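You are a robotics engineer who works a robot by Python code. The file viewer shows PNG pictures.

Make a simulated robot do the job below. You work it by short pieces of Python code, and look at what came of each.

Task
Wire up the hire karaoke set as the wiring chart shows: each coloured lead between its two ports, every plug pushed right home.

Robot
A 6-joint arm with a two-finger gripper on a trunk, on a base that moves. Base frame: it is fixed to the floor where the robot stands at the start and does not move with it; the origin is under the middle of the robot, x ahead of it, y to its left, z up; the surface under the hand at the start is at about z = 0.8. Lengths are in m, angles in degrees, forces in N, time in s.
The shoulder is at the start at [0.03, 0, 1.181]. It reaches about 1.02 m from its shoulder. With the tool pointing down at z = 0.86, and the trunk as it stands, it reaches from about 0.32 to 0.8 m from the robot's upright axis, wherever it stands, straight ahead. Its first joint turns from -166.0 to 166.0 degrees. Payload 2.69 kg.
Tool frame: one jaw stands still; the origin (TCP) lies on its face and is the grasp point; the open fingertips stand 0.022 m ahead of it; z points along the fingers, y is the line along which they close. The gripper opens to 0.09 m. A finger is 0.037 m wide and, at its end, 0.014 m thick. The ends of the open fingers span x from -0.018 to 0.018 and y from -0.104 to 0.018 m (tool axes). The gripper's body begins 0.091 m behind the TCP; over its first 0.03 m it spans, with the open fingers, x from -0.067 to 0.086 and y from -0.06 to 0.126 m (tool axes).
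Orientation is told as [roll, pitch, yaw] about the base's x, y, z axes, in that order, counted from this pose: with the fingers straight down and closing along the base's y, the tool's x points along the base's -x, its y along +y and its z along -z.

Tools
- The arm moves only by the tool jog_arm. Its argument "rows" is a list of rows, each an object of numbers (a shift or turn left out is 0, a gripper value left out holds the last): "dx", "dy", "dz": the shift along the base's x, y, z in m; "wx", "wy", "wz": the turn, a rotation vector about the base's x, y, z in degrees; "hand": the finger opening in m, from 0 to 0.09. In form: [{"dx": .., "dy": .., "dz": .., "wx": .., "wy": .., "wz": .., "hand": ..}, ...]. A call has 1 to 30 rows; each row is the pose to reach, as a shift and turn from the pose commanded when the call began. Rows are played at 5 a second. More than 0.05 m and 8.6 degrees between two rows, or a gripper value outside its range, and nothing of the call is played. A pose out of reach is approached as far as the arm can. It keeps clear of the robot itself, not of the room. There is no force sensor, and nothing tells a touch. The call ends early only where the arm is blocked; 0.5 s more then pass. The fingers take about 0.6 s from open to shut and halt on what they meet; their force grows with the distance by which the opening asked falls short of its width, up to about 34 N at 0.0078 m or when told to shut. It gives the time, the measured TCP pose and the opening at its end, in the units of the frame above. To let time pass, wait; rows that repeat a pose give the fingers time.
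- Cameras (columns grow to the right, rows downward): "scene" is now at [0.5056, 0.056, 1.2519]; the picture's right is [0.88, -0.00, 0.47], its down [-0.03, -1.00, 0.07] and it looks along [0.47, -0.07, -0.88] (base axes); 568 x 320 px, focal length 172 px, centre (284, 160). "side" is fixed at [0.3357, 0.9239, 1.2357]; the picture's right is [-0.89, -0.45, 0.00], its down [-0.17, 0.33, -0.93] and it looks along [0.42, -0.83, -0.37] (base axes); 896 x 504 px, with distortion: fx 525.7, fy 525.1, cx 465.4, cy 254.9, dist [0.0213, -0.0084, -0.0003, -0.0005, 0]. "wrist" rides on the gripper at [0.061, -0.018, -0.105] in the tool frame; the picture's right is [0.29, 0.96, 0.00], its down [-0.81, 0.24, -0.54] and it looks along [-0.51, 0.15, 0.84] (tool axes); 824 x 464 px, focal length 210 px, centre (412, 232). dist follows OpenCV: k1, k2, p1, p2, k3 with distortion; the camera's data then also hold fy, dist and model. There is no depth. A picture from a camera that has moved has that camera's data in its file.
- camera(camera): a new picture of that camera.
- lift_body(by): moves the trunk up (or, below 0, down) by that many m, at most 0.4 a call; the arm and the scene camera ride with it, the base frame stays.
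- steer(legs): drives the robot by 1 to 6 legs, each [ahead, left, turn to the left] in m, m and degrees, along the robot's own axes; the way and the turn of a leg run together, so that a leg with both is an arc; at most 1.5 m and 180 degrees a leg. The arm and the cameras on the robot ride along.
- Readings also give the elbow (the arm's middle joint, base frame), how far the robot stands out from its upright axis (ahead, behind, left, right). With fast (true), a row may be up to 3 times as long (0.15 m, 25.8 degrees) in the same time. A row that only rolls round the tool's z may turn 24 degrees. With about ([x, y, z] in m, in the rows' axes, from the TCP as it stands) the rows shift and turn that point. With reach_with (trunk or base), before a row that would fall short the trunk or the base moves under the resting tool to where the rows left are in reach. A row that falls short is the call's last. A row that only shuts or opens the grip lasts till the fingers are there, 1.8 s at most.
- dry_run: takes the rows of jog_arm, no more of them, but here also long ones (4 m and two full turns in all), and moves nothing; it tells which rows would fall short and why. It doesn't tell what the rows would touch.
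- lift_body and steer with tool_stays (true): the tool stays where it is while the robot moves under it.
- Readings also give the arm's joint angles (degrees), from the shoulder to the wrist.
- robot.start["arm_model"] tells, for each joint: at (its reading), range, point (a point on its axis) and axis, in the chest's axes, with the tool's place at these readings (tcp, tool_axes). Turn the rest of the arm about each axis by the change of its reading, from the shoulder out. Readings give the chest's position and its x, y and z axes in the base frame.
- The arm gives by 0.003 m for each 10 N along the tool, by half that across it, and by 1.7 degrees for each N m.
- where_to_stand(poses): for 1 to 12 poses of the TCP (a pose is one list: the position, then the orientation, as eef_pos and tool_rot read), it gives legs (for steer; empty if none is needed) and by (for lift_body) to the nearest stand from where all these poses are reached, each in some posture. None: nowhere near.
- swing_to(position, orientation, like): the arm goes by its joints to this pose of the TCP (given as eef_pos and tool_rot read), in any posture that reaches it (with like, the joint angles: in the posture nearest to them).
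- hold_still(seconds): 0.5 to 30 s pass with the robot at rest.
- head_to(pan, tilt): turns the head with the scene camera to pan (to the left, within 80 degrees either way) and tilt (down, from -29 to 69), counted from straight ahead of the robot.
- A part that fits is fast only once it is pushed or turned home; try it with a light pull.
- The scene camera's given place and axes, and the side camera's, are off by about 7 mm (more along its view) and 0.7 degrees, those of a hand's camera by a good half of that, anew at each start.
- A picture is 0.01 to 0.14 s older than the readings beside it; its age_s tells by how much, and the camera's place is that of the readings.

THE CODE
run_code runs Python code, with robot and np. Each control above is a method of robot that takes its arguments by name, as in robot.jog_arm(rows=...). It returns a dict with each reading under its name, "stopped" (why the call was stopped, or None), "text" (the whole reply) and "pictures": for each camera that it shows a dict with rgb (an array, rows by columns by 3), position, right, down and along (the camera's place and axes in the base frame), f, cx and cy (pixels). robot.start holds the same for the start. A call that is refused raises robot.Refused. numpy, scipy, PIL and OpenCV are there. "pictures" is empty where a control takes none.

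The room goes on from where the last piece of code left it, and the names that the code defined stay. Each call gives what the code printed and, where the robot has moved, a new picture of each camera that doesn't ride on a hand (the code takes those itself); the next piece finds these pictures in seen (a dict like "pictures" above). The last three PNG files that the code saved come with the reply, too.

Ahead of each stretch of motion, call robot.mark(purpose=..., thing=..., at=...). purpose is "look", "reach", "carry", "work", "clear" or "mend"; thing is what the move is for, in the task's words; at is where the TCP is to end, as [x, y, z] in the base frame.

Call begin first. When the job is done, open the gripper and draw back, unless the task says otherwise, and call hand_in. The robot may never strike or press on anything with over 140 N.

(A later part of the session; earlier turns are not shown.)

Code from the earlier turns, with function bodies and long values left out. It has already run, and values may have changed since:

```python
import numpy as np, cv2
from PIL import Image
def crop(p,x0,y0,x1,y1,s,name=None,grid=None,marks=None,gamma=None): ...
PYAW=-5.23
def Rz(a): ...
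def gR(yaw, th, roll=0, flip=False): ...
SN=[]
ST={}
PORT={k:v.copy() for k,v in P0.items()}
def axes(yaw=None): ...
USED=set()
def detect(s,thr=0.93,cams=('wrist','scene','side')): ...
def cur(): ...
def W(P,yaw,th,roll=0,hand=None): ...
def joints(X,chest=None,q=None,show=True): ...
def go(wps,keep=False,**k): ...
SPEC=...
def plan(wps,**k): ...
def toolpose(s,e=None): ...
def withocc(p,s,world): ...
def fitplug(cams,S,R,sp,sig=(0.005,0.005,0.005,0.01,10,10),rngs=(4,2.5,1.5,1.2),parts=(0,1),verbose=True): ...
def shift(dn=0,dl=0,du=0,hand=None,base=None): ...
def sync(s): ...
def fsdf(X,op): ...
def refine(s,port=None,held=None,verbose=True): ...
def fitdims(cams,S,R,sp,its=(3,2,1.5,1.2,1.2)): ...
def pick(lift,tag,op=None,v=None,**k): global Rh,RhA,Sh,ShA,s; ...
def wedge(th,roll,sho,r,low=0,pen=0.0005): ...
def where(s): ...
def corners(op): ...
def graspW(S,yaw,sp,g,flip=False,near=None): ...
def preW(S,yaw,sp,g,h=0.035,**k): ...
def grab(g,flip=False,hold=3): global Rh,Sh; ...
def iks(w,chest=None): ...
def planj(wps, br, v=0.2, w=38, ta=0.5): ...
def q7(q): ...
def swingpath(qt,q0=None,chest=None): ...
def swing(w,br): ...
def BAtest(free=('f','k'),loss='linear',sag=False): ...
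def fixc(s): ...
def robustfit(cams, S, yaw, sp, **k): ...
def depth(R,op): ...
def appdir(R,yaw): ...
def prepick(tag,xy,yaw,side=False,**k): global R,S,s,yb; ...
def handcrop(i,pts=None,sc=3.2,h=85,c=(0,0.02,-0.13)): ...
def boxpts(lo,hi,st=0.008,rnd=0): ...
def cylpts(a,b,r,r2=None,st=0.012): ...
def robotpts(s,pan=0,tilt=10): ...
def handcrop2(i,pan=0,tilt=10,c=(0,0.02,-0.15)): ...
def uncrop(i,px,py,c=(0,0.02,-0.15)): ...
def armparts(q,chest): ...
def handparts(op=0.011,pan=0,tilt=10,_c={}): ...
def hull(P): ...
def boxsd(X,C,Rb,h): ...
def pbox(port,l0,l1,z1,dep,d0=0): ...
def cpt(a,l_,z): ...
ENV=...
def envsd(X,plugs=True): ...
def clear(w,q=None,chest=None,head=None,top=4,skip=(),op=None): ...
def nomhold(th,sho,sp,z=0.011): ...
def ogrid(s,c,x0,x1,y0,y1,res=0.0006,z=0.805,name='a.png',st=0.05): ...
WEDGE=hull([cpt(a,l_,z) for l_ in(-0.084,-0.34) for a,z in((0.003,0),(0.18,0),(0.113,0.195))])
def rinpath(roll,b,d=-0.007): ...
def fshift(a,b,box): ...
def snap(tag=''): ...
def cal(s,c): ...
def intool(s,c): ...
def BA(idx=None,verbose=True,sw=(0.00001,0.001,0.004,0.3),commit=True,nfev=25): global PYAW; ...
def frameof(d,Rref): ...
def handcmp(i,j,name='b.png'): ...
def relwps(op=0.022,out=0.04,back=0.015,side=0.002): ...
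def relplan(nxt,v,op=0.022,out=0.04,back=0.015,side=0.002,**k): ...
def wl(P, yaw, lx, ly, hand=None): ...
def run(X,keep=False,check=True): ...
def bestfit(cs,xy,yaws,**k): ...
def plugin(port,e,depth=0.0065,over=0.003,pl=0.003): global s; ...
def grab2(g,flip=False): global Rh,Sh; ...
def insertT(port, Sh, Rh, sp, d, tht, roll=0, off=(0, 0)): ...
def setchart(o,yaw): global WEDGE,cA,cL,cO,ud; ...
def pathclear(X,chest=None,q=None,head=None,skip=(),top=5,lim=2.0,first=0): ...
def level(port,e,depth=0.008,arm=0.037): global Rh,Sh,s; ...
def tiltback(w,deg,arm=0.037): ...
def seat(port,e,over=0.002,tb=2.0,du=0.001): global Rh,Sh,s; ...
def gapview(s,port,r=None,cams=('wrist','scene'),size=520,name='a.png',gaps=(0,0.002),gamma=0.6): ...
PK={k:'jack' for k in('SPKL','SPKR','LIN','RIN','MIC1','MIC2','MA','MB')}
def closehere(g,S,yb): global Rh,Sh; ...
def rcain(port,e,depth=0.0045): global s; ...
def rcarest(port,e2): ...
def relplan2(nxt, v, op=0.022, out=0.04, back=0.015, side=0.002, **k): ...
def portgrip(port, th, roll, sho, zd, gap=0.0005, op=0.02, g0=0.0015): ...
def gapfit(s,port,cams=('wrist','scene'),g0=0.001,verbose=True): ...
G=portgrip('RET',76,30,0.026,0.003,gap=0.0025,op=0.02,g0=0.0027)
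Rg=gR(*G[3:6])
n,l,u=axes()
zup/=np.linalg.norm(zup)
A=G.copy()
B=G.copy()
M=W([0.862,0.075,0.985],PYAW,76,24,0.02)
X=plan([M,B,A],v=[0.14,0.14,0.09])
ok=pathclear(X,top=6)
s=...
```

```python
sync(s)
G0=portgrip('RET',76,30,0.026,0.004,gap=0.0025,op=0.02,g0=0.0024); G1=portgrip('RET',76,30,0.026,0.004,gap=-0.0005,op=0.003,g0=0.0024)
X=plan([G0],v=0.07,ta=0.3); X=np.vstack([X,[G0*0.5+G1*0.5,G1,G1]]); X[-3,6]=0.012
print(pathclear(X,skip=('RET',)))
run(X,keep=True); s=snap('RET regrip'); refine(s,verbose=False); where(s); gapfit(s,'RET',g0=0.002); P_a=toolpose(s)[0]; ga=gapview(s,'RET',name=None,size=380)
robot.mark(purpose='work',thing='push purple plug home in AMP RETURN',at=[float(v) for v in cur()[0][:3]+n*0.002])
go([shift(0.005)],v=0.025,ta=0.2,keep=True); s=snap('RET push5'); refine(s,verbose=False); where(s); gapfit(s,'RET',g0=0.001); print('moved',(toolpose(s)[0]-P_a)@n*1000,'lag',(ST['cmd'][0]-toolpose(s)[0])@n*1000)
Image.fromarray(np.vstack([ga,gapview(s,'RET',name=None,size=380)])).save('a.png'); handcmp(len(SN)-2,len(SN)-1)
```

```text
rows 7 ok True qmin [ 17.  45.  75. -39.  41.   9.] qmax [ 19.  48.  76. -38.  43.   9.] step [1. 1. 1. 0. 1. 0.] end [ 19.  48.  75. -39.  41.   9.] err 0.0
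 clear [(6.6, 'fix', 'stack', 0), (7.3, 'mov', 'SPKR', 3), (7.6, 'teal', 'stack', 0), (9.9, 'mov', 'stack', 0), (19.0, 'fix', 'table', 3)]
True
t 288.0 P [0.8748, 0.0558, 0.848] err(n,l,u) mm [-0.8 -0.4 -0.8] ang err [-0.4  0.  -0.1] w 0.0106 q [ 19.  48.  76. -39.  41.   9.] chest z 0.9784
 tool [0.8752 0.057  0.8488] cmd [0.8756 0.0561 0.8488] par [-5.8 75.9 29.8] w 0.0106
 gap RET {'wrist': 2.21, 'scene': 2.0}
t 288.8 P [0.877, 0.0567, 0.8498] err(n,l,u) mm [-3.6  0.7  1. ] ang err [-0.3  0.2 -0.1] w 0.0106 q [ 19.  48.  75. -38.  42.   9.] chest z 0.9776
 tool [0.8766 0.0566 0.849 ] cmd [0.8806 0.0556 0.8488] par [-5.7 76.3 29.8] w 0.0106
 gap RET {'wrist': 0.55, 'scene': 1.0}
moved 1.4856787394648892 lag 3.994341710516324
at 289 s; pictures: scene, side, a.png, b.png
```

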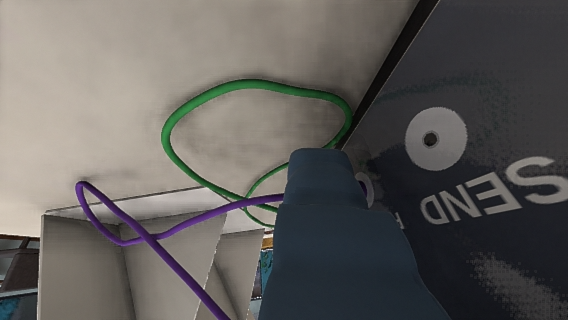

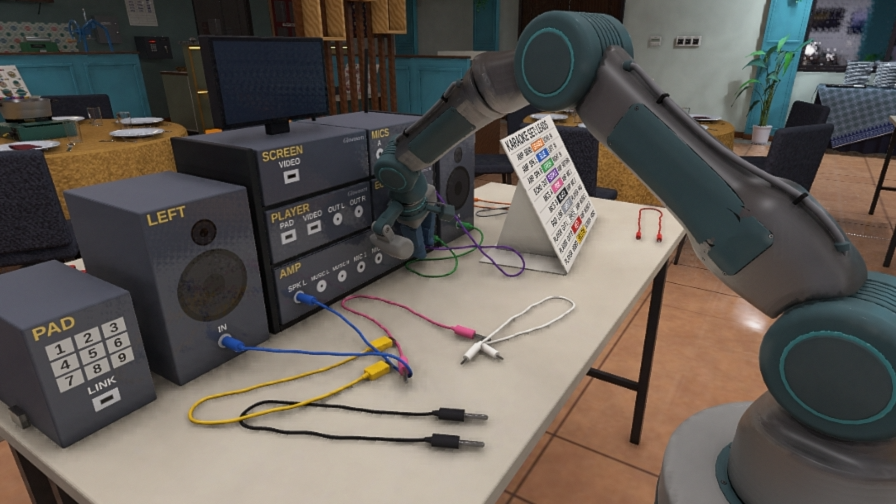

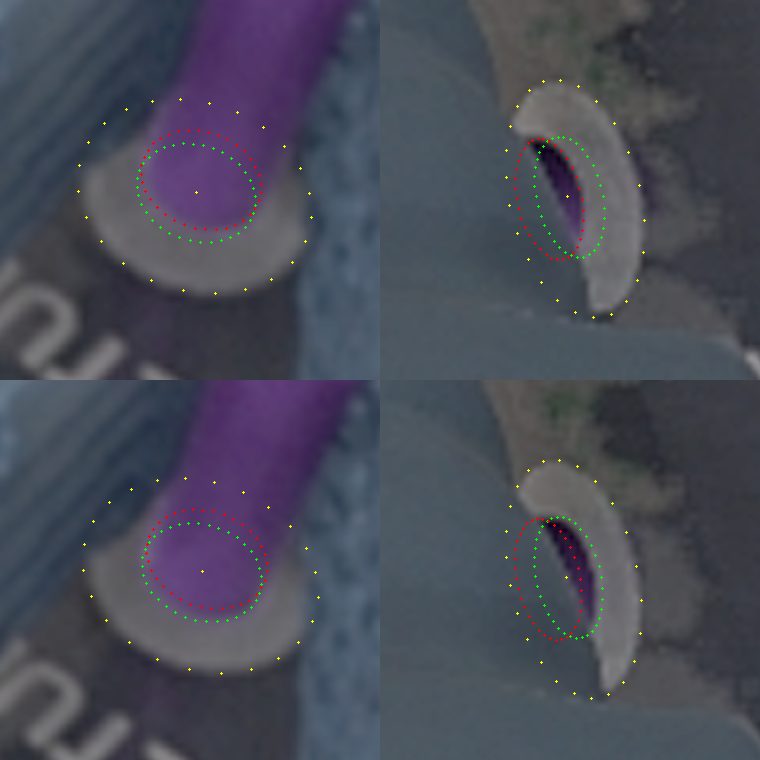

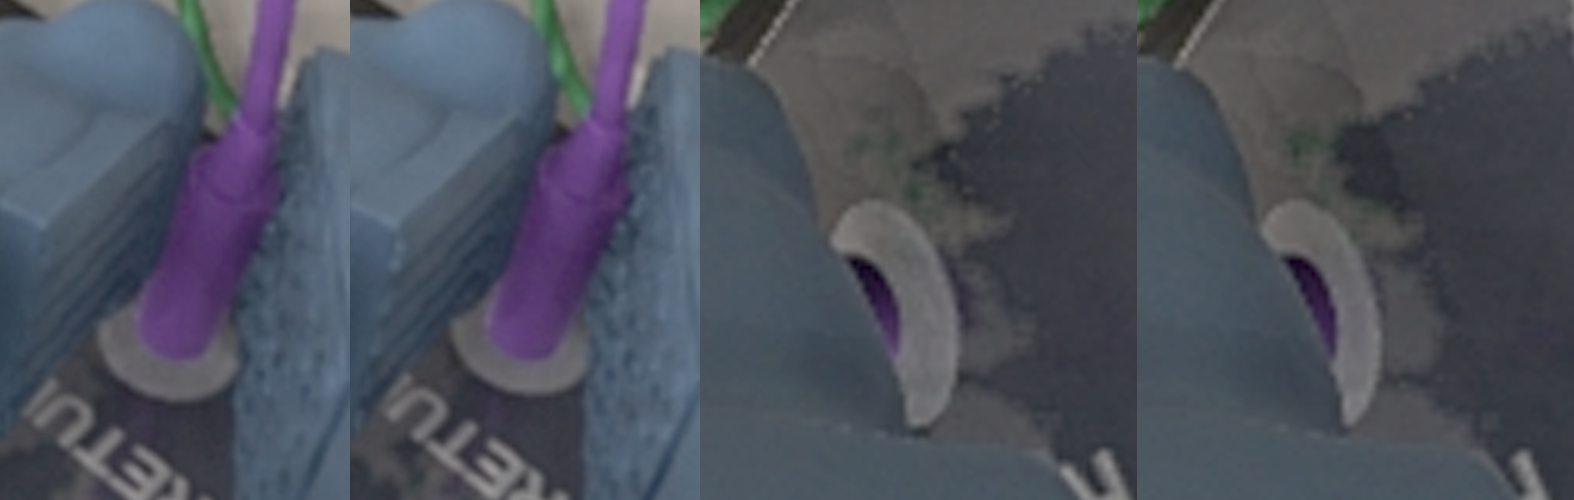

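```python
ga=gapview(s,'RET',name=None,size=380)
go([shift(0.003)],v=0.025,ta=0.2,keep=True); s=snap('RET push8'); refine(s,verbose=False); where(s); gapfit(s,'RET',g0=0.0005); print('moved',(toolpose(s)[0]-P_a)@n*1000,'lag',(ST['cmd'][0]-toolpose(s)[0])@n*1000)
Image.fromarray(np.vstack([ga,gapview(s,'RET',name=None,size=380)])).save('a.png')
# compare with the jacks while they were being pressed
for i,p in((52,'RIN'),(53,'RIN'),(62,'SPKR'),(63,'SPKR')):
    print(SN[i]['tag'],end=' '); gapfit(SN[i],p)
Image.fromarray(np.vstack([np.hstack([gapview(SN[i],p,name=None,size=300) for i in ii]) for ii,p in(((52,53),'RIN'),((62,63),'SPKR'))])).save('b.png')
```

```text
t 289.5 P [0.8774, 0.0566, 0.8497] err(n,l,u) mm [-6.2  0.7  0.9] ang err [-0.4  0.4 -0.1] w 0.0106 q [ 19.  48.  74. -38.  42.   8.] chest z 0.979
 tool [0.8775 0.0566 0.8491] cmd [0.8836 0.0554 0.8488] par [-5.8 76.3 29.8] w 0.0106
 gap RET {'wrist': -0.41, 'scene': 0.5}
moved 2.338494105763783 lag 6.1415263442174
RIN home  gap RIN {'wrist': 2.52, 'scene': 1.0}
RIN pull  gap RIN {'wrist': 3.08, 'scene': 1.0}
SPKR home  gap SPKR {'wrist': 1.83, 'scene': 1.0}
SPKR pull  gap SPKR {'wrist': 1.74, 'scene': 1.0}
at 289 s; pictures: scene, side, a.png, b.png
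```

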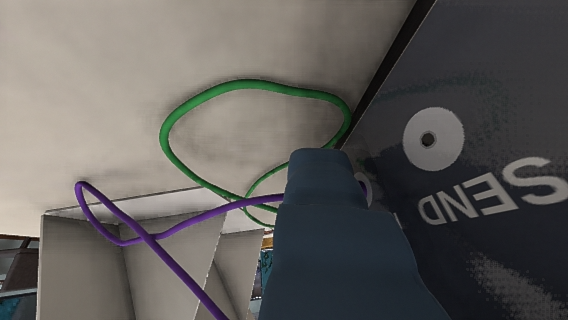

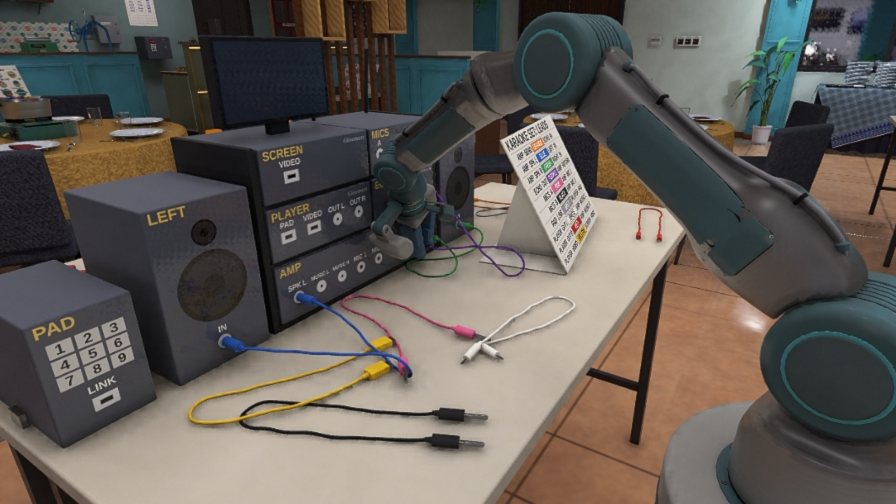

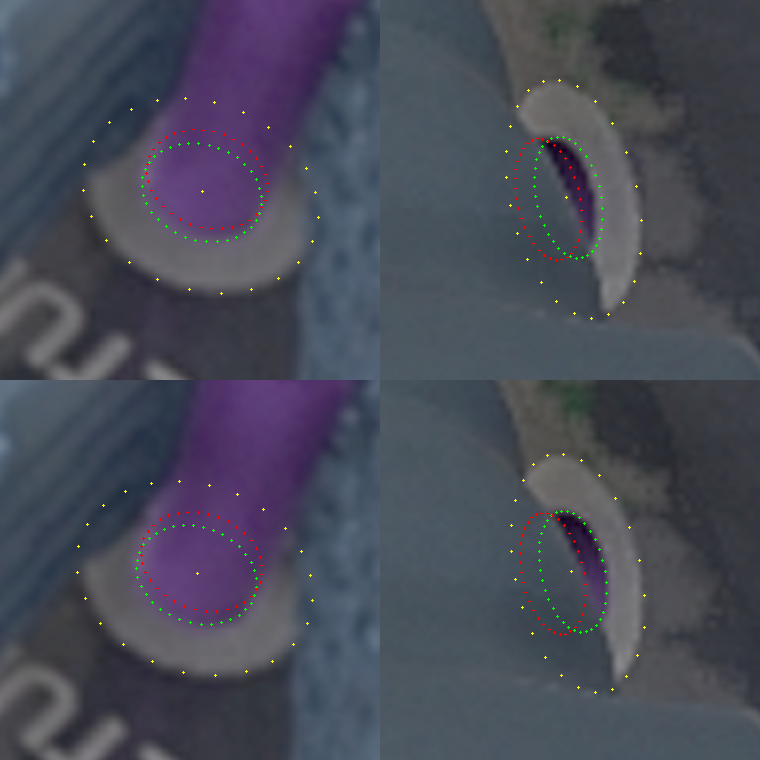

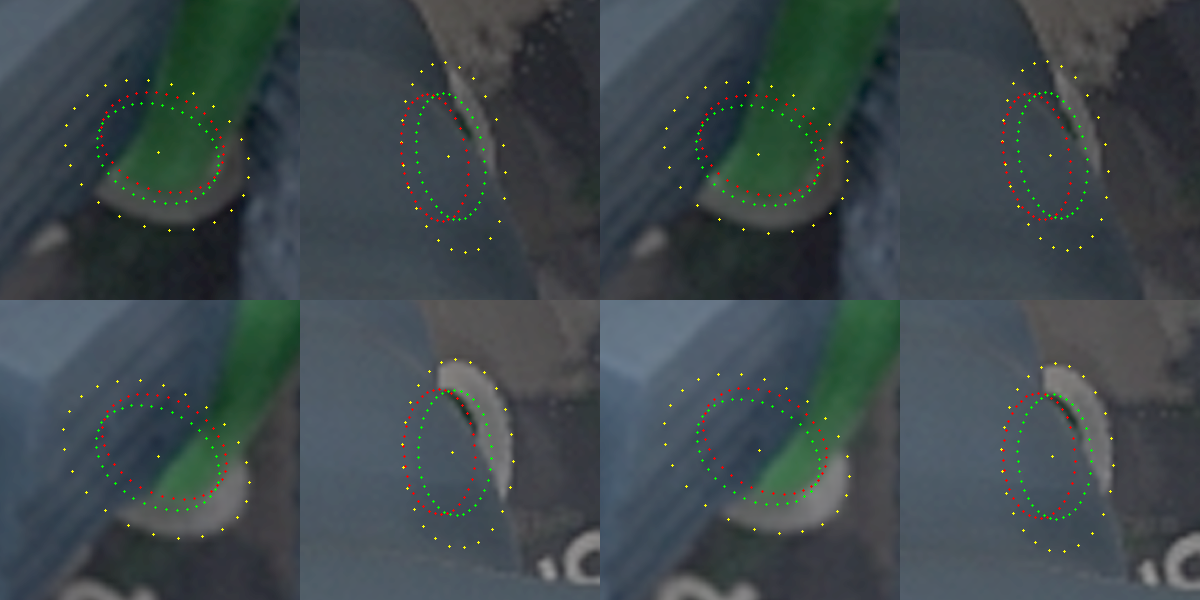

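```python
ga=gapview(s,'RET',name=None,size=380)
go([shift(-0.0061-0.002)],v=0.03,ta=0.2,keep=True); s=snap('RET pull2'); refine(s,verbose=False); where(s); gapfit(s,'RET',g0=0.0005); print('moved',(toolpose(s)[0]-P_a)@n*1000,'lag',(ST['cmd'][0]-toolpose(s)[0])@n*1000)
Image.fromarray(np.vstack([ga,gapview(s,'RET',name=None,size=380)])).save('a.png')
res=[]
for th in (56,60,64,68,72,76):
    for roll in (25,30,33,36,39,42):
      for zd in (0.006,0.010):
        w=portgrip('SPKR',th,roll,0.028,zd,gap=0.002,op=0.022,g0=0.0012); qs=[z for z in iks(w) if z[4]>0]
        if not qs: continue
        c=clear(w,qs[0],top=3,skip=('SPKR',)); res.append((c[0][0],th,roll,zd,c,qs[0].round(0)))
res.sort(key=lambda z:-z[0])
for r_ in res[:12]: print(r_)
```

```text
t 290.3 P [0.8773, 0.0565, 0.8494] err(n,l,u) mm [1.8 0.5 0.6] ang err [-0.3 -0.1 -0.2] w 0.0106 q [ 19.  48.  75. -39.  41.   9.] chest z 0.9789
 tool [0.8775 0.0564 0.8488] cmd [0.8755 0.0561 0.8488] par [-5.7 75.9 29.8] w 0.0106
 gap RET {'wrist': -0.73, 'scene': 0.5}
moved 2.379000941135514 lag -1.9989804911543276
(-0.9, 64, 36, 0.01, [(-0.9, 'fix', 'RET'), (0.7, 'body', 'EOUT'), (4.7, 'mov', 'EOUT')], array([ 23.,  45.,  86., -65.,  24.,  29.]))
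(-1.0, 60, 36, 0.006, [(-1.0, 'fix', 'RET'), (-0.8, 'body', 'EOUT'), (6.5, 'fix', 'stack')], array([ 24.,  44.,  89., -77.,  19.,  40.]))
(-1.0, 60, 36, 0.01, [(-1.0, 'fix', 'RET'), (0.7, 'body', 'EOUT'), (6.0, 'mov', 'EOUT')], array([ 24.,  44.,  89., -77.,  19.,  40.]))
(-1.0, 64, 36, 0.006, [(-1.0, 'body', 'EOUT'), (-1.0, 'fix', 'RET'), (5.6, 'mov', 'EOUT')], array([ 23.,  45.,  86., -65.,  24.,  29.]))
(-1.0, 72, 36, 0.01, [(-1.0, 'fix', 'RET'), (0.5, 'body', 'EOUT'), (4.2, 'mov', 'EOUT')], array([ 21.,  48.,  79., -52.,  35.,  17.]))
(-1.1, 56, 36, 0.006, [(-1.1, 'fix', 'RET'), (0.3, 'body', 'EOUT'), (6.3, 'fix', 'stack')], array([ 25.,  44.,  92., -94.,  16.,  57.]))
(-1.1, 56, 36, 0.01, [(-1.1, 'fix', 'RET'), (2.6, 'body', 'EOUT'), (8.5, 'fix', 'stack')], array([ 25.,  43.,  92., -94.,  16.,  57.]))
(-1.1, 68, 36, 0.01, [(-1.1, 'fix', 'RET'), (-0.5, 'body', 'EOUT'), (4.5, 'mov', 'EOUT')], array([ 22.,  46.,  83., -58.,  29.,  22.]))
(-1.1, 72, 36, 0.006, [(-1.1, 'body', 'EOUT'), (-1.1, 'fix', 'RET'), (4.7, 'mov', 'EOUT')], array([ 21.,  48.,  78., -52.,  35.,  17.]))
(-1.1, 76, 36, 0.01, [(-1.1, 'fix', 'RET'), (-0.2, 'body', 'EOUT'), (3.9, 'mov', 'EOUT')], array([ 21.,  49.,  75., -48.,  41.,  13.]))
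(-1.2, 68, 36, 0.006, [(-1.2, 'body', 'EOUT'), (-1.1, 'fix', 'RET'), (5.0, 'mov', 'EOUT')], array([ 22.,  47.,  82., -58.,  29.,  22.]))
(-1.2, 76, 36, 0.006, [(-1.2, 'body', 'EOUT'), (-1.0, 'fix', 'RET'), (4.6, 'mov', 'EOUT')], array([ 21.,  50.,  74., -48.,  40.,  13.]))
at 290 s; pictures: scene, side, a.png
```

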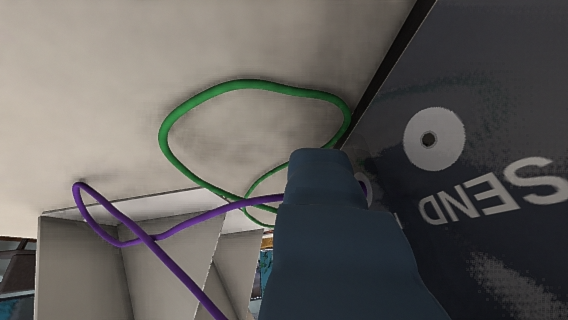

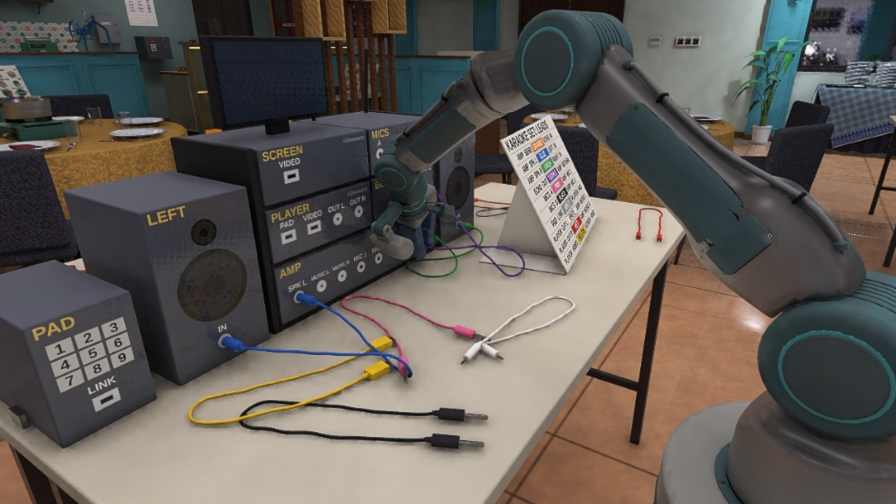

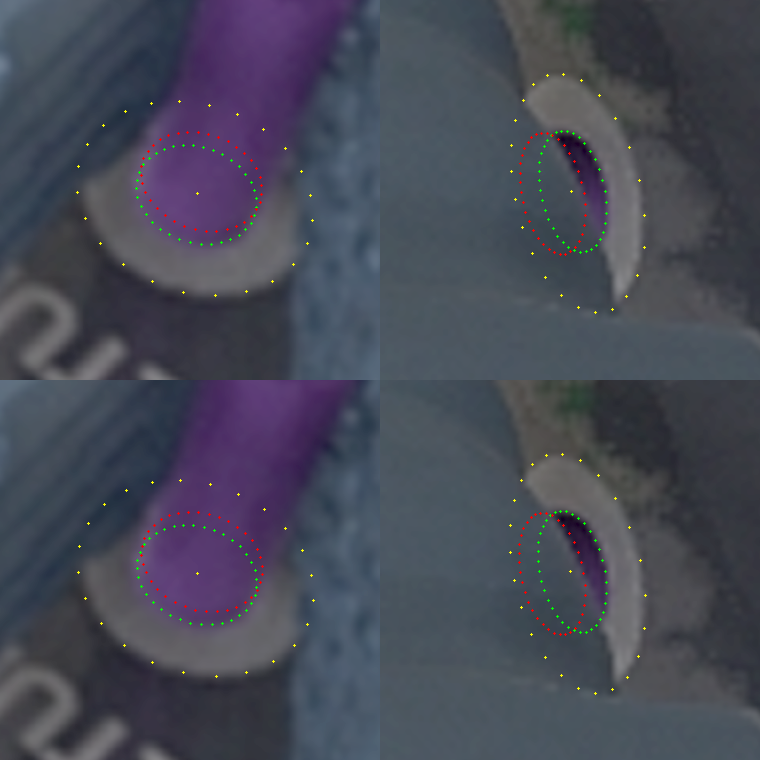

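```python
_envsd0=envsd
def envsd(X,plugs=True):
    D={k:boxsd(X,*v) for k,v in ENV.items()}; D['wedge']=(X@WEDGE[:,:3].T+WEDGE[:,3]).max(1)
    if plugs:
        n=axes()[0]
        for k in USED:
            q=SPEC[PK[k]]; r=q.get('r',q.get('w')); h=(PORT[k]-X)@n; rad=np.linalg.norm(X-(PORT[k]-h[:,None]*n),axis=1)
            d1=np.hypot(np.maximum(h-0.033,0),np.maximum(rad-r,0))+np.minimum(np.maximum(h-0.033,rad-r),0)
            t=np.clip(h,0,0.048); d2=np.linalg.norm(X-(PORT[k]-t[:,None]*n),axis=1)-0.004
            D[k]=np.minimum(d1,d2)
    return D
def upv(w):
    R_=gR(*w[3:6]); n=axes()[0]; z=-(R_[:,2]-n*(R_[:,2]@n)); return z/np.linalg.norm(z)
def offs(w,dz=0,dn=0,dy=0,hand=None):
    R_=gR(*w[3:6]); n=axes()[0]; y=R_[:,1]-n*(R_[:,1]@n); y/=np.linalg.norm(y); o=w.copy(); o[:3]+=upv(w)*dz+n*dn+y*dy
    if hand is not None: o[6]=hand
    return o
res=[]
for th in (60,64,68,72):
    for roll in (30,32,34,36,38):
        w=portgrip('SPKR',th,roll,0.028,0.008,gap=0.0015,op=0.022,g0=0.0012); qs=[z for z in iks(w) if z[4]>0]
        c=clear(w,qs[0],top=3,skip=('SPKR',)); res.append((c[0][0],th,roll,c))
res.sort(key=lambda z:-z[0])
for r_ in res[:8]: print(r_)
G=portgrip('SPKR',64,34,0.028,0.008,gap=0.0015,op=0.022,g0=0.0012)
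X=relplan2([offs(G,0.052,-0.004,0.012),offs(G,0.028,0,0.0)],v=[0.08,0.07],op=0.022,out=0.032,back=0.004)
ok=pathclear(X,first=3,top=6)
for x in X: print(x[:6].round(3),clear(x,top=3))
```

```text
(4.8, 60, 30, [(4.8, 'body', 'EOUT'), (6.9, 'fix', 'RET'), (7.5, 'fix', 'stack')])
(4.7, 60, 32, [(4.7, 'body', 'EOUT'), (5.6, 'fix', 'RET'), (7.5, 'fix', 'stack')])
(4.4, 60, 34, [(4.4, 'fix', 'RET'), (6.2, 'body', 'EOUT'), (7.5, 'fix', 'stack')])
(3.5, 64, 34, [(3.5, 'body', 'EOUT'), (4.6, 'fix', 'RET'), (7.7, 'fix', 'stack')])
(3.4, 60, 36, [(3.4, 'fix', 'RET'), (7.5, 'fix', 'stack'), (8.7, 'body', 'EOUT')])
(3.4, 64, 36, [(3.4, 'fix', 'RET'), (6.9, 'body', 'EOUT'), (7.7, 'fix', 'stack')])
(3.4, 72, 36, [(3.4, 'fix', 'RET'), (5.1, 'body', 'EOUT'), (8.0, 'mov', 'EOUT')])
(3.3, 68, 36, [(3.3, 'fix', 'RET'), (4.6, 'body', 'EOUT'), (8.1, 'fix', 'stack')])
rows 10 ok True qmin [ 18.  41.  75. -57.  25.   9.] qmax [ 22.  48.  87. -38.  42.  23.] step [1. 3. 5. 8. 6. 6.] end [ 22.  42.  86. -57.  25.  22.] err 0.0
 clear [(0.2, 'fix', 'RET', 6), (6.2, 'mov', 'EOUT', 9), (6.8, 'fix', 'stack', 3), (7.3, 'teal', 'stack', 3), (7.4, 'fix', 'SPKR', 9), (9.1, 'mov', 'RET', 3)]
 TOO NEAR [(('fix', 'RET'), (0.2, 6))]
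[ 0.878  0.056  0.849 -5.701 75.87  29.848] [(0.0, 'fix', 'RET'), (5.3, 'fix', 'stack'), (5.8, 'teal', 'stack')]
[ 0.878  0.057  0.848 -5.701 75.87  29.848] [(1.0, 'fix', 'RET'), (5.3, 'fix', 'stack'), (5.8, 'teal', 'stack')]
[ 0.877  0.058  0.851 -5.701 75.87  29.848] [(0.2, 'fix', 'RET'), (5.6, 'fix', 'stack'), (6.1, 'teal', 'stack')]
[ 0.877  0.063  0.858 -5.701 75.866 29.849] [(1.2, 'fix', 'RET'), (6.8, 'fix', 'stack'), (7.3, 'teal', 'stack')]
[ 0.875  0.067  0.869 -5.666 74.299 30.397] [(1.5, 'fix', 'RET'), (8.6, 'fix', 'stack'), (12.4, 'mov', 'stack')]
[ 0.872  0.063  0.879 -5.572 70.074 31.875] [(3.4, 'fix', 'RET'), (10.2, 'fix', 'stack'), (14.5, 'mov', 'stack')]
[ 0.869  0.05   0.881 -5.476 65.748 33.388] [(0.2, 'fix', 'RET'), (10.5, 'fix', 'stack'), (15.2, 'mov', 'stack')]
[ 0.869  0.038  0.878 -5.437 64.017 33.994] [(5.7, 'fix', 'RET'), (9.5, 'fix', 'stack'), (12.4, 'mov', 'EOUT')]
[ 0.869  0.03   0.874 -5.437 64.    34.   ] [(7.8, 'mov', 'EOUT'), (8.2, 'fix', 'stack'), (9.5, 'fix', 'RET')]
[ 0.869  0.028  0.872 -5.437 64.    34.   ] [(6.2, 'mov', 'EOUT'), (7.4, 'fix', 'SPKR'), (7.7, 'fix', 'stack')]
at 290 s; pictures: none, as the robot has not moved
```

```python
G=portgrip('SPKR',64,35,0.028,0.008,gap=0.0012,op=0.021,g0=0.0012)
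X=relplan2([offs(G,0.060,-0.004,0.020),offs(G,0.045,-0.001,0.002),offs(G,0.026,0,0.0)],v=[0.08,0.08,0.07],op=0.021,out=0.036,back=0.004)
ok=pathclear(X,first=4,top=6,lim=1.4)
for x in X[3:]: print(x[:6].round(3),clear(x,top=3))
if ok:
    robot.mark(purpose='reach',thing='green plug in AMP SPK R',at=[float(v) for v in G[:3]])
    run(X); s=snap('SPKR regrip pre'); detect(s,0.94); refine(s); where(s); gapfit(s,'RET'); gapfit(s,'SPKR')
    Image.fromarray(np.vstack([gapview(s,p,name=None,size=420) for p in('RET','SPKR')])).save('a.png'); Image.fromarray(s['wrist']['rgb']).save('b.png')
```

```text
rows 11 ok True qmin [ 18.  41.  75. -60.  25.   9.] qmax [ 22.  48.  87. -38.  42.  25.] step [1. 3. 5. 9. 6. 7.] end [ 22.  43.  86. -60.  25.  24.] err 0.0
 clear [(4.2, 'fix', 'RET', 4), (5.8, 'fix', 'SPKR', 10), (7.4, 'mov', 'EOUT', 10), (7.7, 'fix', 'stack', 10), (11.4, 'teal', 'stack', 4), (12.2, 'mov', 'stack', 4)]
[ 0.877  0.063  0.858 -5.701 75.87  29.848] [(1.2, 'fix', 'RET'), (6.7, 'fix', 'stack'), (7.2, 'teal', 'stack')]
[ 0.875  0.07   0.87  -5.676 74.712 30.35 ] [(4.2, 'fix', 'RET'), (8.4, 'fix', 'stack'), (11.4, 'teal', 'stack')]
[ 0.873  0.07   0.881 -5.586 70.715 32.085] [(8.9, 'fix', 'RET'), (10.0, 'fix', 'stack'), (14.3, 'mov', 'stack')]
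[ 0.87   0.06   0.885 -5.485 66.167 34.059] [(5.8, 'fix', 'RET'), (10.5, 'fix', 'stack'), (15.2, 'mov', 'stack')]
[ 0.869  0.047  0.884 -5.438 64.065 34.972] [(4.7, 'fix', 'RET'), (9.8, 'fix', 'stack'), (14.6, 'mov', 'stack')]
[ 0.869  0.035  0.878 -5.437 64.    35.   ] [(8.4, 'fix', 'RET'), (8.5, 'fix', 'stack'), (11.2, 'mov', 'EOUT')]
[ 0.869  0.029  0.873 -5.437 64.    35.   ] [(7.9, 'fix', 'stack'), (8.1, 'fix', 'SPKR'), (8.5, 'mov', 'EOUT')]
[ 0.869  0.027  0.87  -5.437 64.    35.   ] [(5.8, 'fix', 'SPKR'), (7.4, 'mov', 'EOUT'), (7.7, 'fix', 'stack')]
t 292.9 P [0.8693, 0.0265, 0.8721] err(n,l,u) mm [-0.1 -0.1  1.6] ang err [-0.1  0.2 -0.2] w 0.0205 q [ 22.  42.  86. -59.  25.  24.] chest z 0.9797
 rings wMIC2:40/0.13 wSEND:21/0.09 sSEND:19/0.19 e [ 0.3 -0.2 -0.1] [-0.01  0.   -0.01] dport [0. 0. 0.]
 tool [0.8692 0.026  0.8717] cmd None par [-5.4 64.2 34.8] w 0.0205
 gap RET {'wrist': 0.76, 'scene': 0.42}
 gap SPKR {'wrist': 3.13, 'scene': 1.0}
at 293 s; pictures: scene, side, a.png, b.png
```

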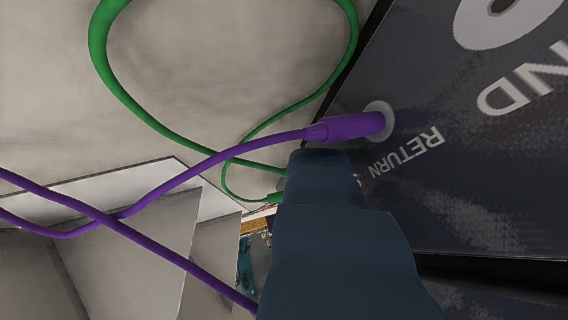

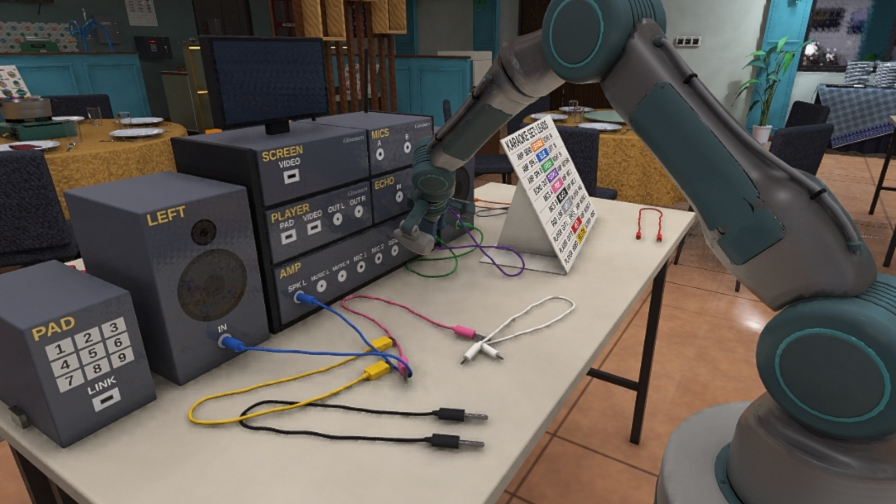

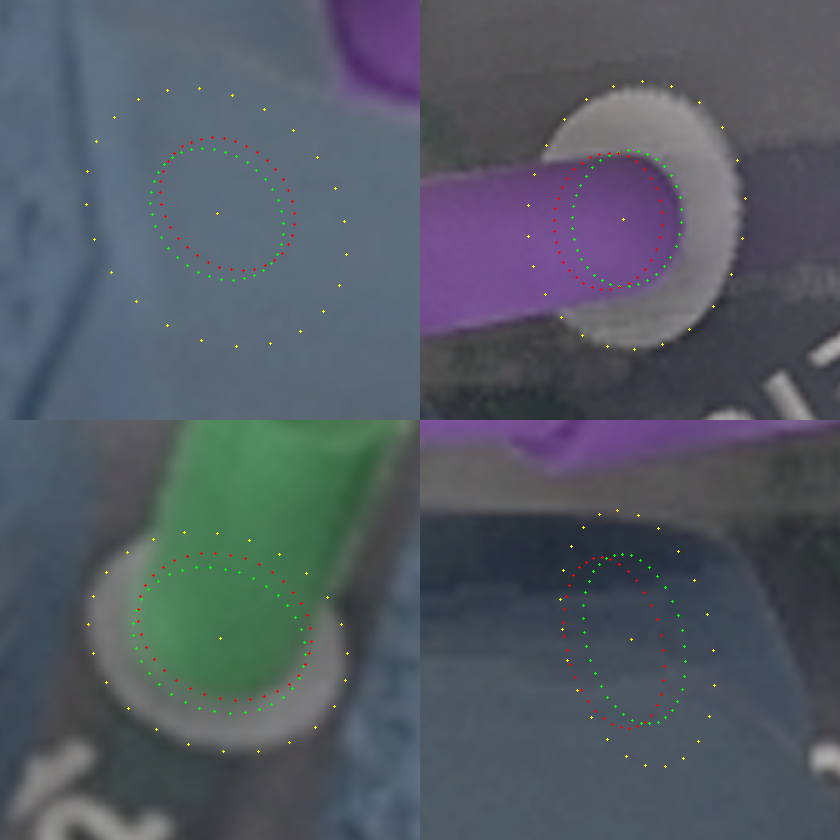

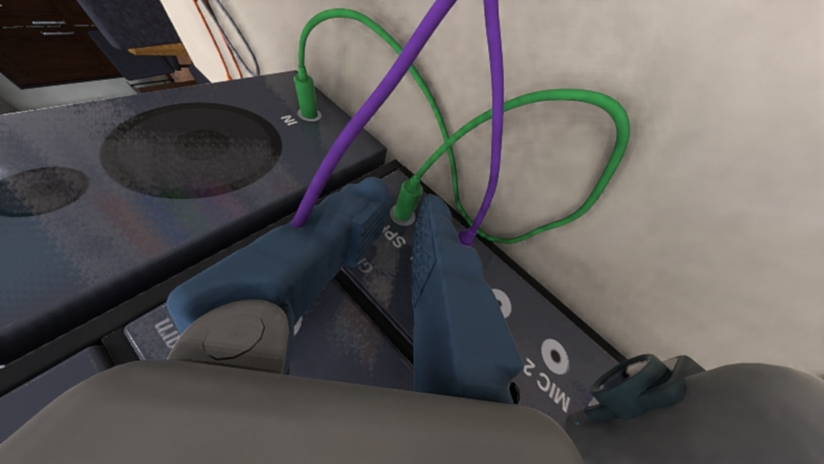

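```python
def regrip(port,th,roll,sho=0.028,zd=0.008,op=0.021,g0=0.0012,gap=0.0012):
    global s
    sync(s); G0=portgrip(port,th,roll,sho,zd,gap=gap,op=op,g0=g0); G1=portgrip(port,th,roll,sho,zd,gap=-0.0004,op=0.003,g0=g0)
    X=plan([G0],v=0.07,ta=0.3); X=np.vstack([X,[G0*0.5+G1*0.5,G1,G1]]); X[-3,6]=op-0.008
    if not pathclear(X,skip=(port,),lim=1.4): raise Exception('near')
    run(X,keep=True); s=snap(port+' regrip'); refine(s,verbose=False); where(s)
def firm(port,d,tag='push'):
    global s
    n=axes()[0]; P_a=toolpose(s)[0]; ga=gapview(s,port,name=None,size=380)
    go([shift(d)],v=0.03,ta=0.2,keep=True); s=snap(port+' '+tag); refine(s,verbose=False); gapfit(s,port,g0=0.0005)
    mv=(toolpose(s)[0]-P_a)@n; lag=(ST['cmd'][0]-toolpose(s)[0])@n; print(' moved mm %.2f lag %.1f'%(mv*1000,lag*1000))
    Image.fromarray(np.vstack([ga,gapview(s,port,name=None,size=380)])).save('a.png'); return mv,lag
sp=SPEC['jack']; regrip('SPKR',64,35); gapfit(s,'SPKR')
robot.mark(purpose='work',thing='push green plug home in AMP SPK R',at=[float(v) for v in cur()[0][:3]+n*0.0015])
mv,lag=firm('SPKR',0.0078); handcmp(len(SN)-2,len(SN)-1)
```

```text
rows 7 ok True qmin [ 22.  42.  85. -63.  23.  24.] qmax [ 23.  45.  86. -59.  25.  27.] step [0. 1. 1. 2. 1. 1.] end [ 23.  45.  85. -62.  23.  26.] err 0.0
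 clear [(4.2, 'body', 'EOUT', 5), (4.3, 'fix', 'RET', 3), (6.1, 'mov', 'EOUT', 0), (7.7, 'fix', 'stack', 3), (12.6, 'mov', 'stack', 1)]
t 294.9 P [0.8684, 0.0111, 0.8497] err(n,l,u) mm [ 0.5  0.7 -0.4] ang err [-0.  -0.1 -0. ] w 0.0133 q [ 23.  44.  86. -63.  23.  27.] chest z 0.9797
 tool [0.8676 0.011  0.8493] cmd [0.8679 0.0105 0.8501] par [-5.3 63.9 35. ] w 0.0133
 gap SPKR {'wrist': 1.47, 'scene': 1.0}
t 295.7 P [0.8683, 0.0115, 0.8493] err(n,l,u) mm [-7.5  1.1 -0.8] ang err [-0.1  0.2  0. ] w 0.0133 q [ 23.  45.  85. -62.  24.  26.] chest z 0.9795
 gap SPKR {'wrist': 0.26, 'scene': 0.5}
 moved mm 0.53 lag 7.6
at 296 s; pictures: scene, side, a.png, b.png
```

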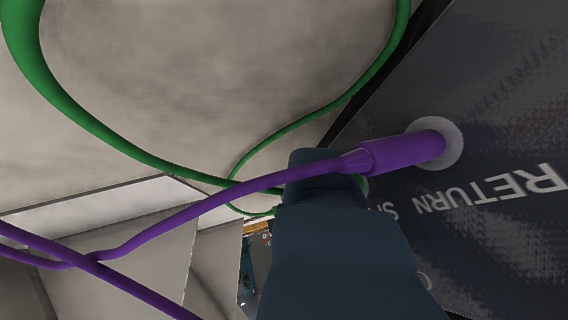

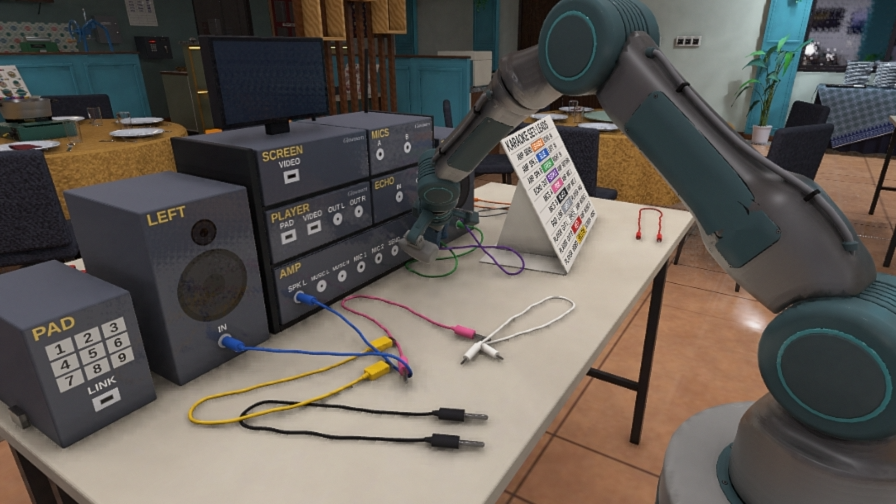

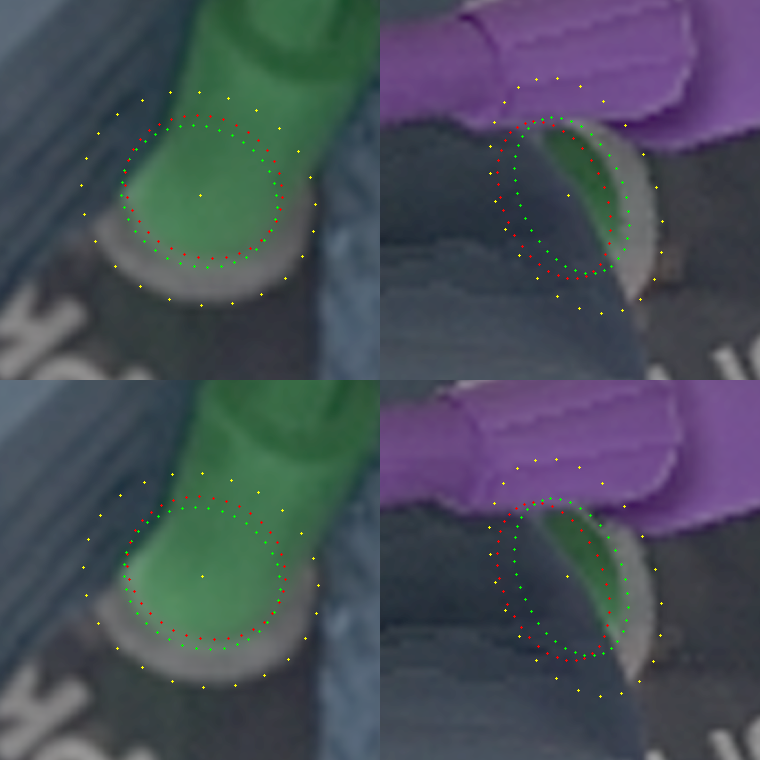

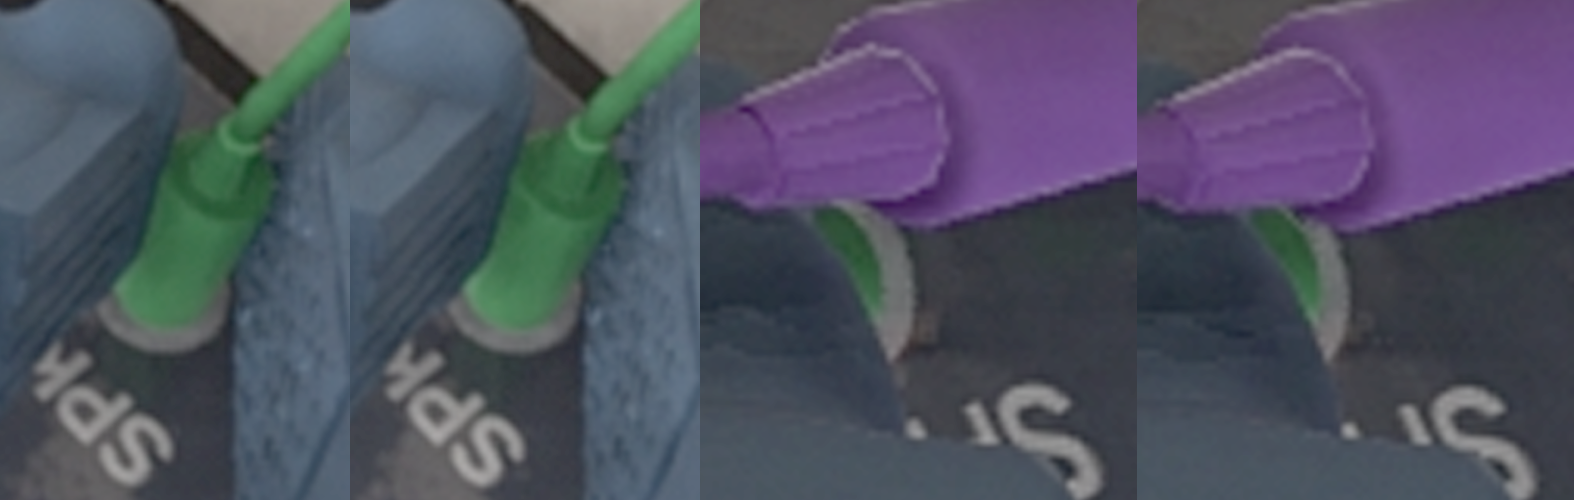

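```python
mv,lag=firm('SPKR',0.0025,'push2'); handcmp(len(SN)-2,len(SN)-1); print(s['r']['width'])
Image.fromarray(np.hstack([crop(SN[k]['scene'],345,160,385,215,10,gamma=0.6) for k in(-3,-2,-1)])).save('c.png')
```

```text
t 296.3 P [0.8684, 0.0114, 0.8493] err(n,l,u) mm [-9.8  1.  -0.8] ang err [-0.5  0.2  0.2] w 0.0133 q [ 23.  45.  85. -62.  24.  26.] chest z 0.9789
 gap SPKR {'wrist': 1.5, 'scene': 0.5}
 moved mm 0.28 lag 9.8
0.0133
at 296 s; pictures: scene, side, a.png, b.png, c.png
```

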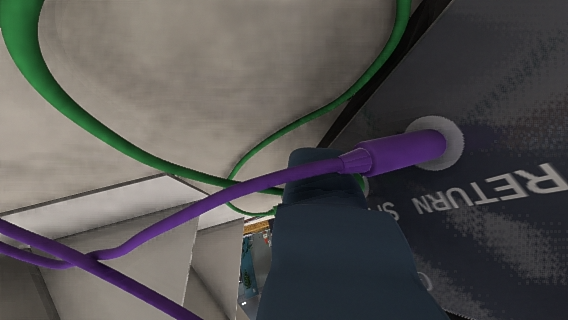

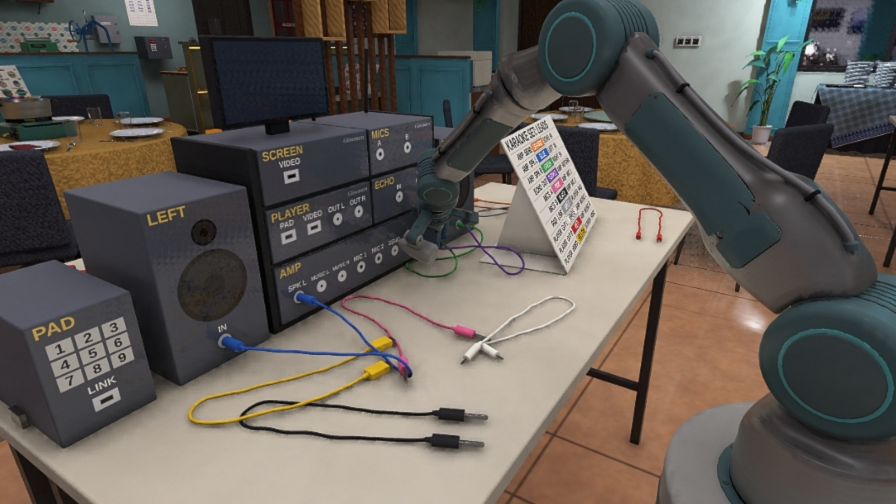

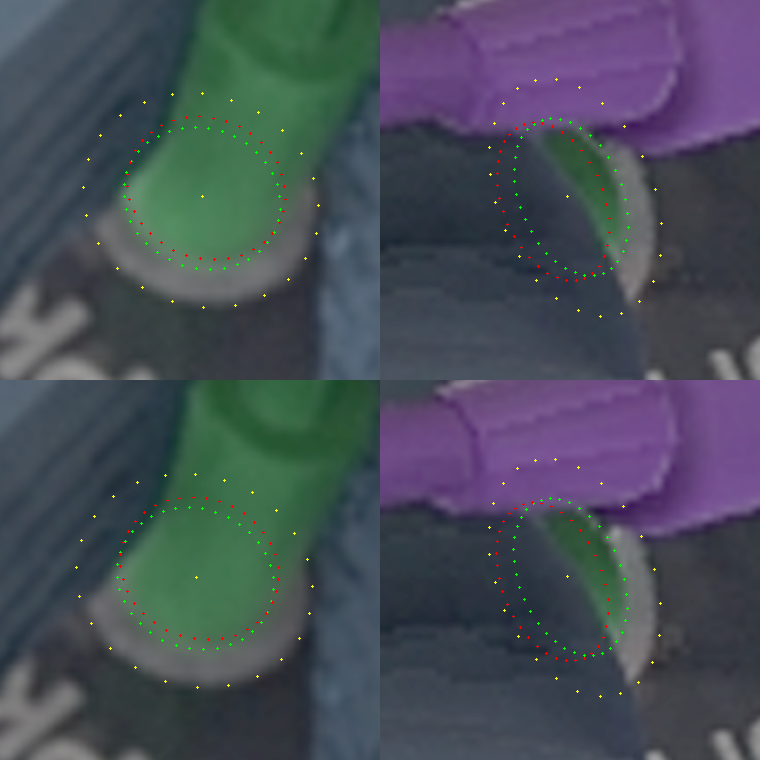

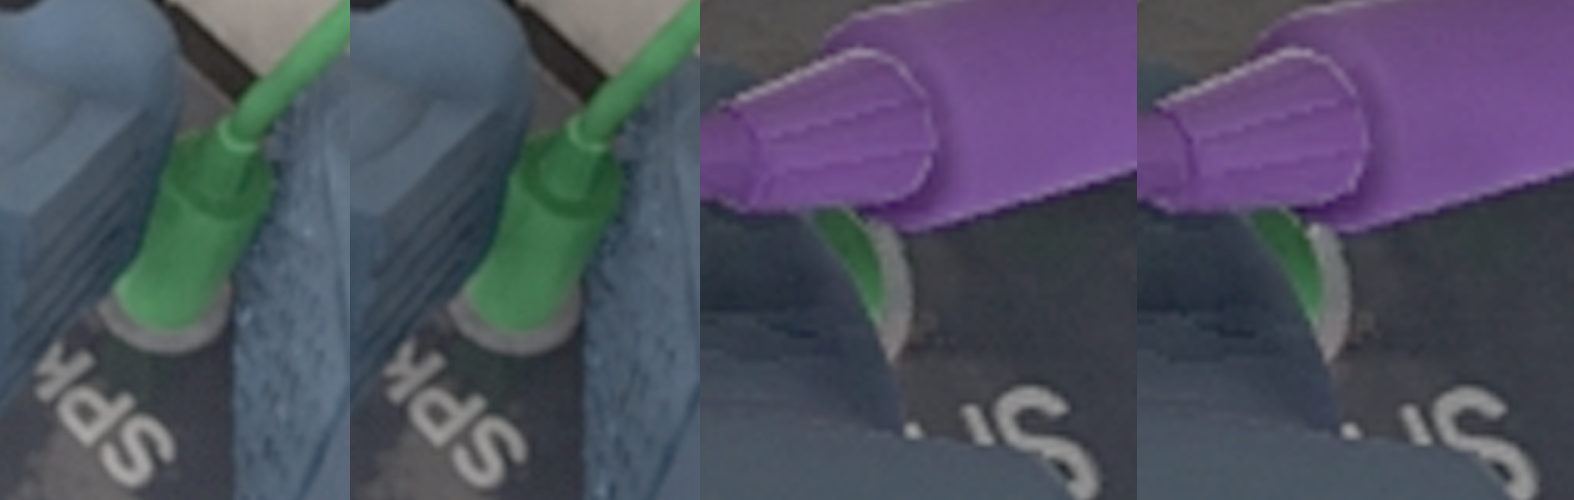

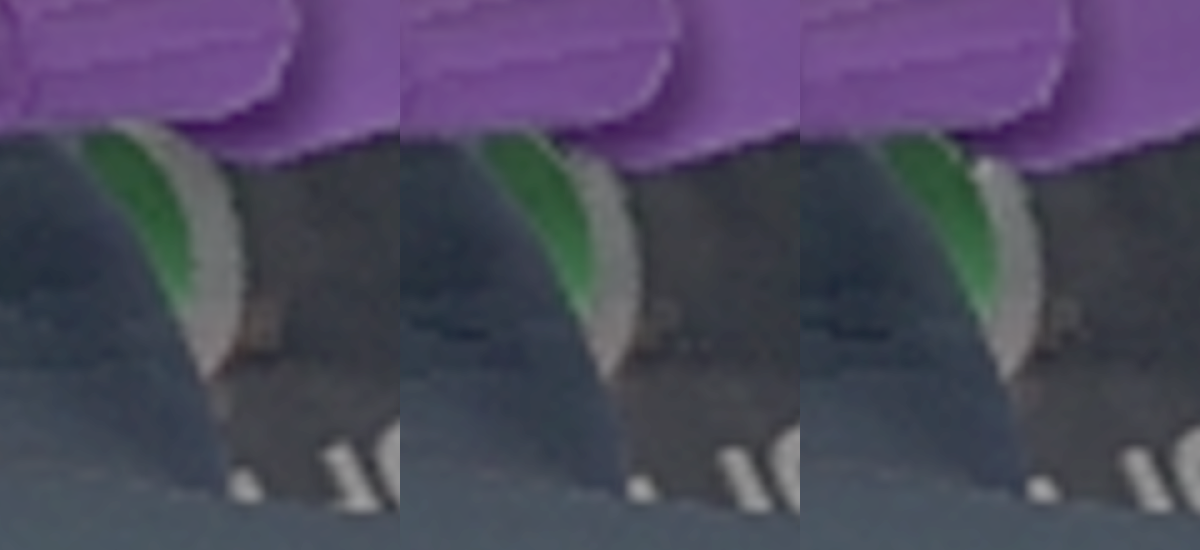

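```python
G=portgrip('EOUT',76,14,0.026,0.004,gap=0.002,op=0.02,g0=0.0007)
X=relplan2([W([0.862,0.062,0.905],PYAW,70,30),W([0.862,0.066,0.96],PYAW,76,20),W([0.865,0.048,0.992],PYAW,76,14),offs(G,0.036,-0.002,0.002),offs(G,0.028)],v=[0.12,0.16,0.14,0.1,0.07],op=0.02,out=0.04,back=0.004)
ok=pathclear(X,first=4,top=6,lim=1.4)
for x in X[:]: print(x[:6].round(3),clear(x,top=3))
```

```text
rows 13 ok True qmin [ 20.  40.  53. -62.  24. -20.] qmax [26. 46. 85. -9. 63. 26.] step [ 2.  2.  7. 12.  8. 11.] end [ 26.  46.  53.  -9.  63. -20.] err 0.0
 clear [(4.8, 'mov', 'EOUT', 8), (5.7, 'fix', 'stack', 12), (6.3, 'teal', 'stack', 12), (6.5, 'fix', 'EOUT', 12), (8.5, 'fix', 'RET', 4), (9.1, 'mov', 'stack', 12)]
[ 0.868  0.011  0.849 -5.906 64.237 35.146] [(0.5, 'fix', 'SPKR'), (3.3, 'mov', 'SPKR'), (4.5, 'body', 'EOUT')]
[ 0.868  0.012  0.849 -5.906 64.237 35.146] [(1.5, 'fix', 'SPKR'), (2.3, 'mov', 'SPKR'), (3.9, 'fix', 'RET')]
[ 0.868  0.012  0.851 -5.906 64.237 35.146] [(0.6, 'fix', 'SPKR'), (3.4, 'mov', 'SPKR'), (5.1, 'fix', 'RET')]
[ 0.868  0.018  0.857 -5.906 64.237 35.146] [(1.7, 'fix', 'SPKR'), (4.4, 'mov', 'SPKR'), (7.7, 'fix', 'RET')]
[ 0.867  0.03   0.871 -5.874 64.629 34.796] [(8.5, 'fix', 'RET'), (9.7, 'fix', 'SPKR'), (10.5, 'mov', 'EOUT')]
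[ 0.865  0.045  0.888 -5.724 66.511 33.088] [(8.7, 'fix', 'RET'), (13.8, 'mov', 'EOUT'), (14.3, 'fix', 'stack')]
[ 0.863  0.057  0.909 -5.538 69.807 29.357] [(13.4, 'mov', 'EOUT'), (18.2, 'fix', 'stack'), (22.5, 'mov', 'stack')]
[ 0.862  0.063  0.936 -5.441 73.242 24.316] [(8.3, 'mov', 'EOUT'), (20.5, 'fix', 'stack'), (24.4, 'mov', 'stack')]
[ 0.863  0.059  0.965 -5.437 75.327 19.061] [(4.8, 'mov', 'EOUT'), (19.8, 'fix', 'stack'), (21.7, 'teal', 'stack')]
[ 0.866  0.047  0.984 -5.437 76.    15.527] [(15.8, 'fix', 'stack'), (16.3, 'mov', 'EOUT'), (16.4, 'teal', 'stack')]
[ 0.87   0.033  0.99  -5.437 76.    14.076] [(10.4, 'fix', 'stack'), (10.9, 'teal', 'stack'), (13.7, 'mov', 'stack')]
[ 0.873  0.024  0.987 -5.437 76.    14.   ] [(6.6, 'fix', 'stack'), (7.1, 'teal', 'stack'), (9.3, 'fix', 'EOUT')]
[ 0.874  0.022  0.985 -5.437 76.    14.   ] [(5.7, 'fix', 'stack'), (6.3, 'teal', 'stack'), (6.5, 'fix', 'EOUT')]
at 296 s; pictures: none, as the robot has not moved
```

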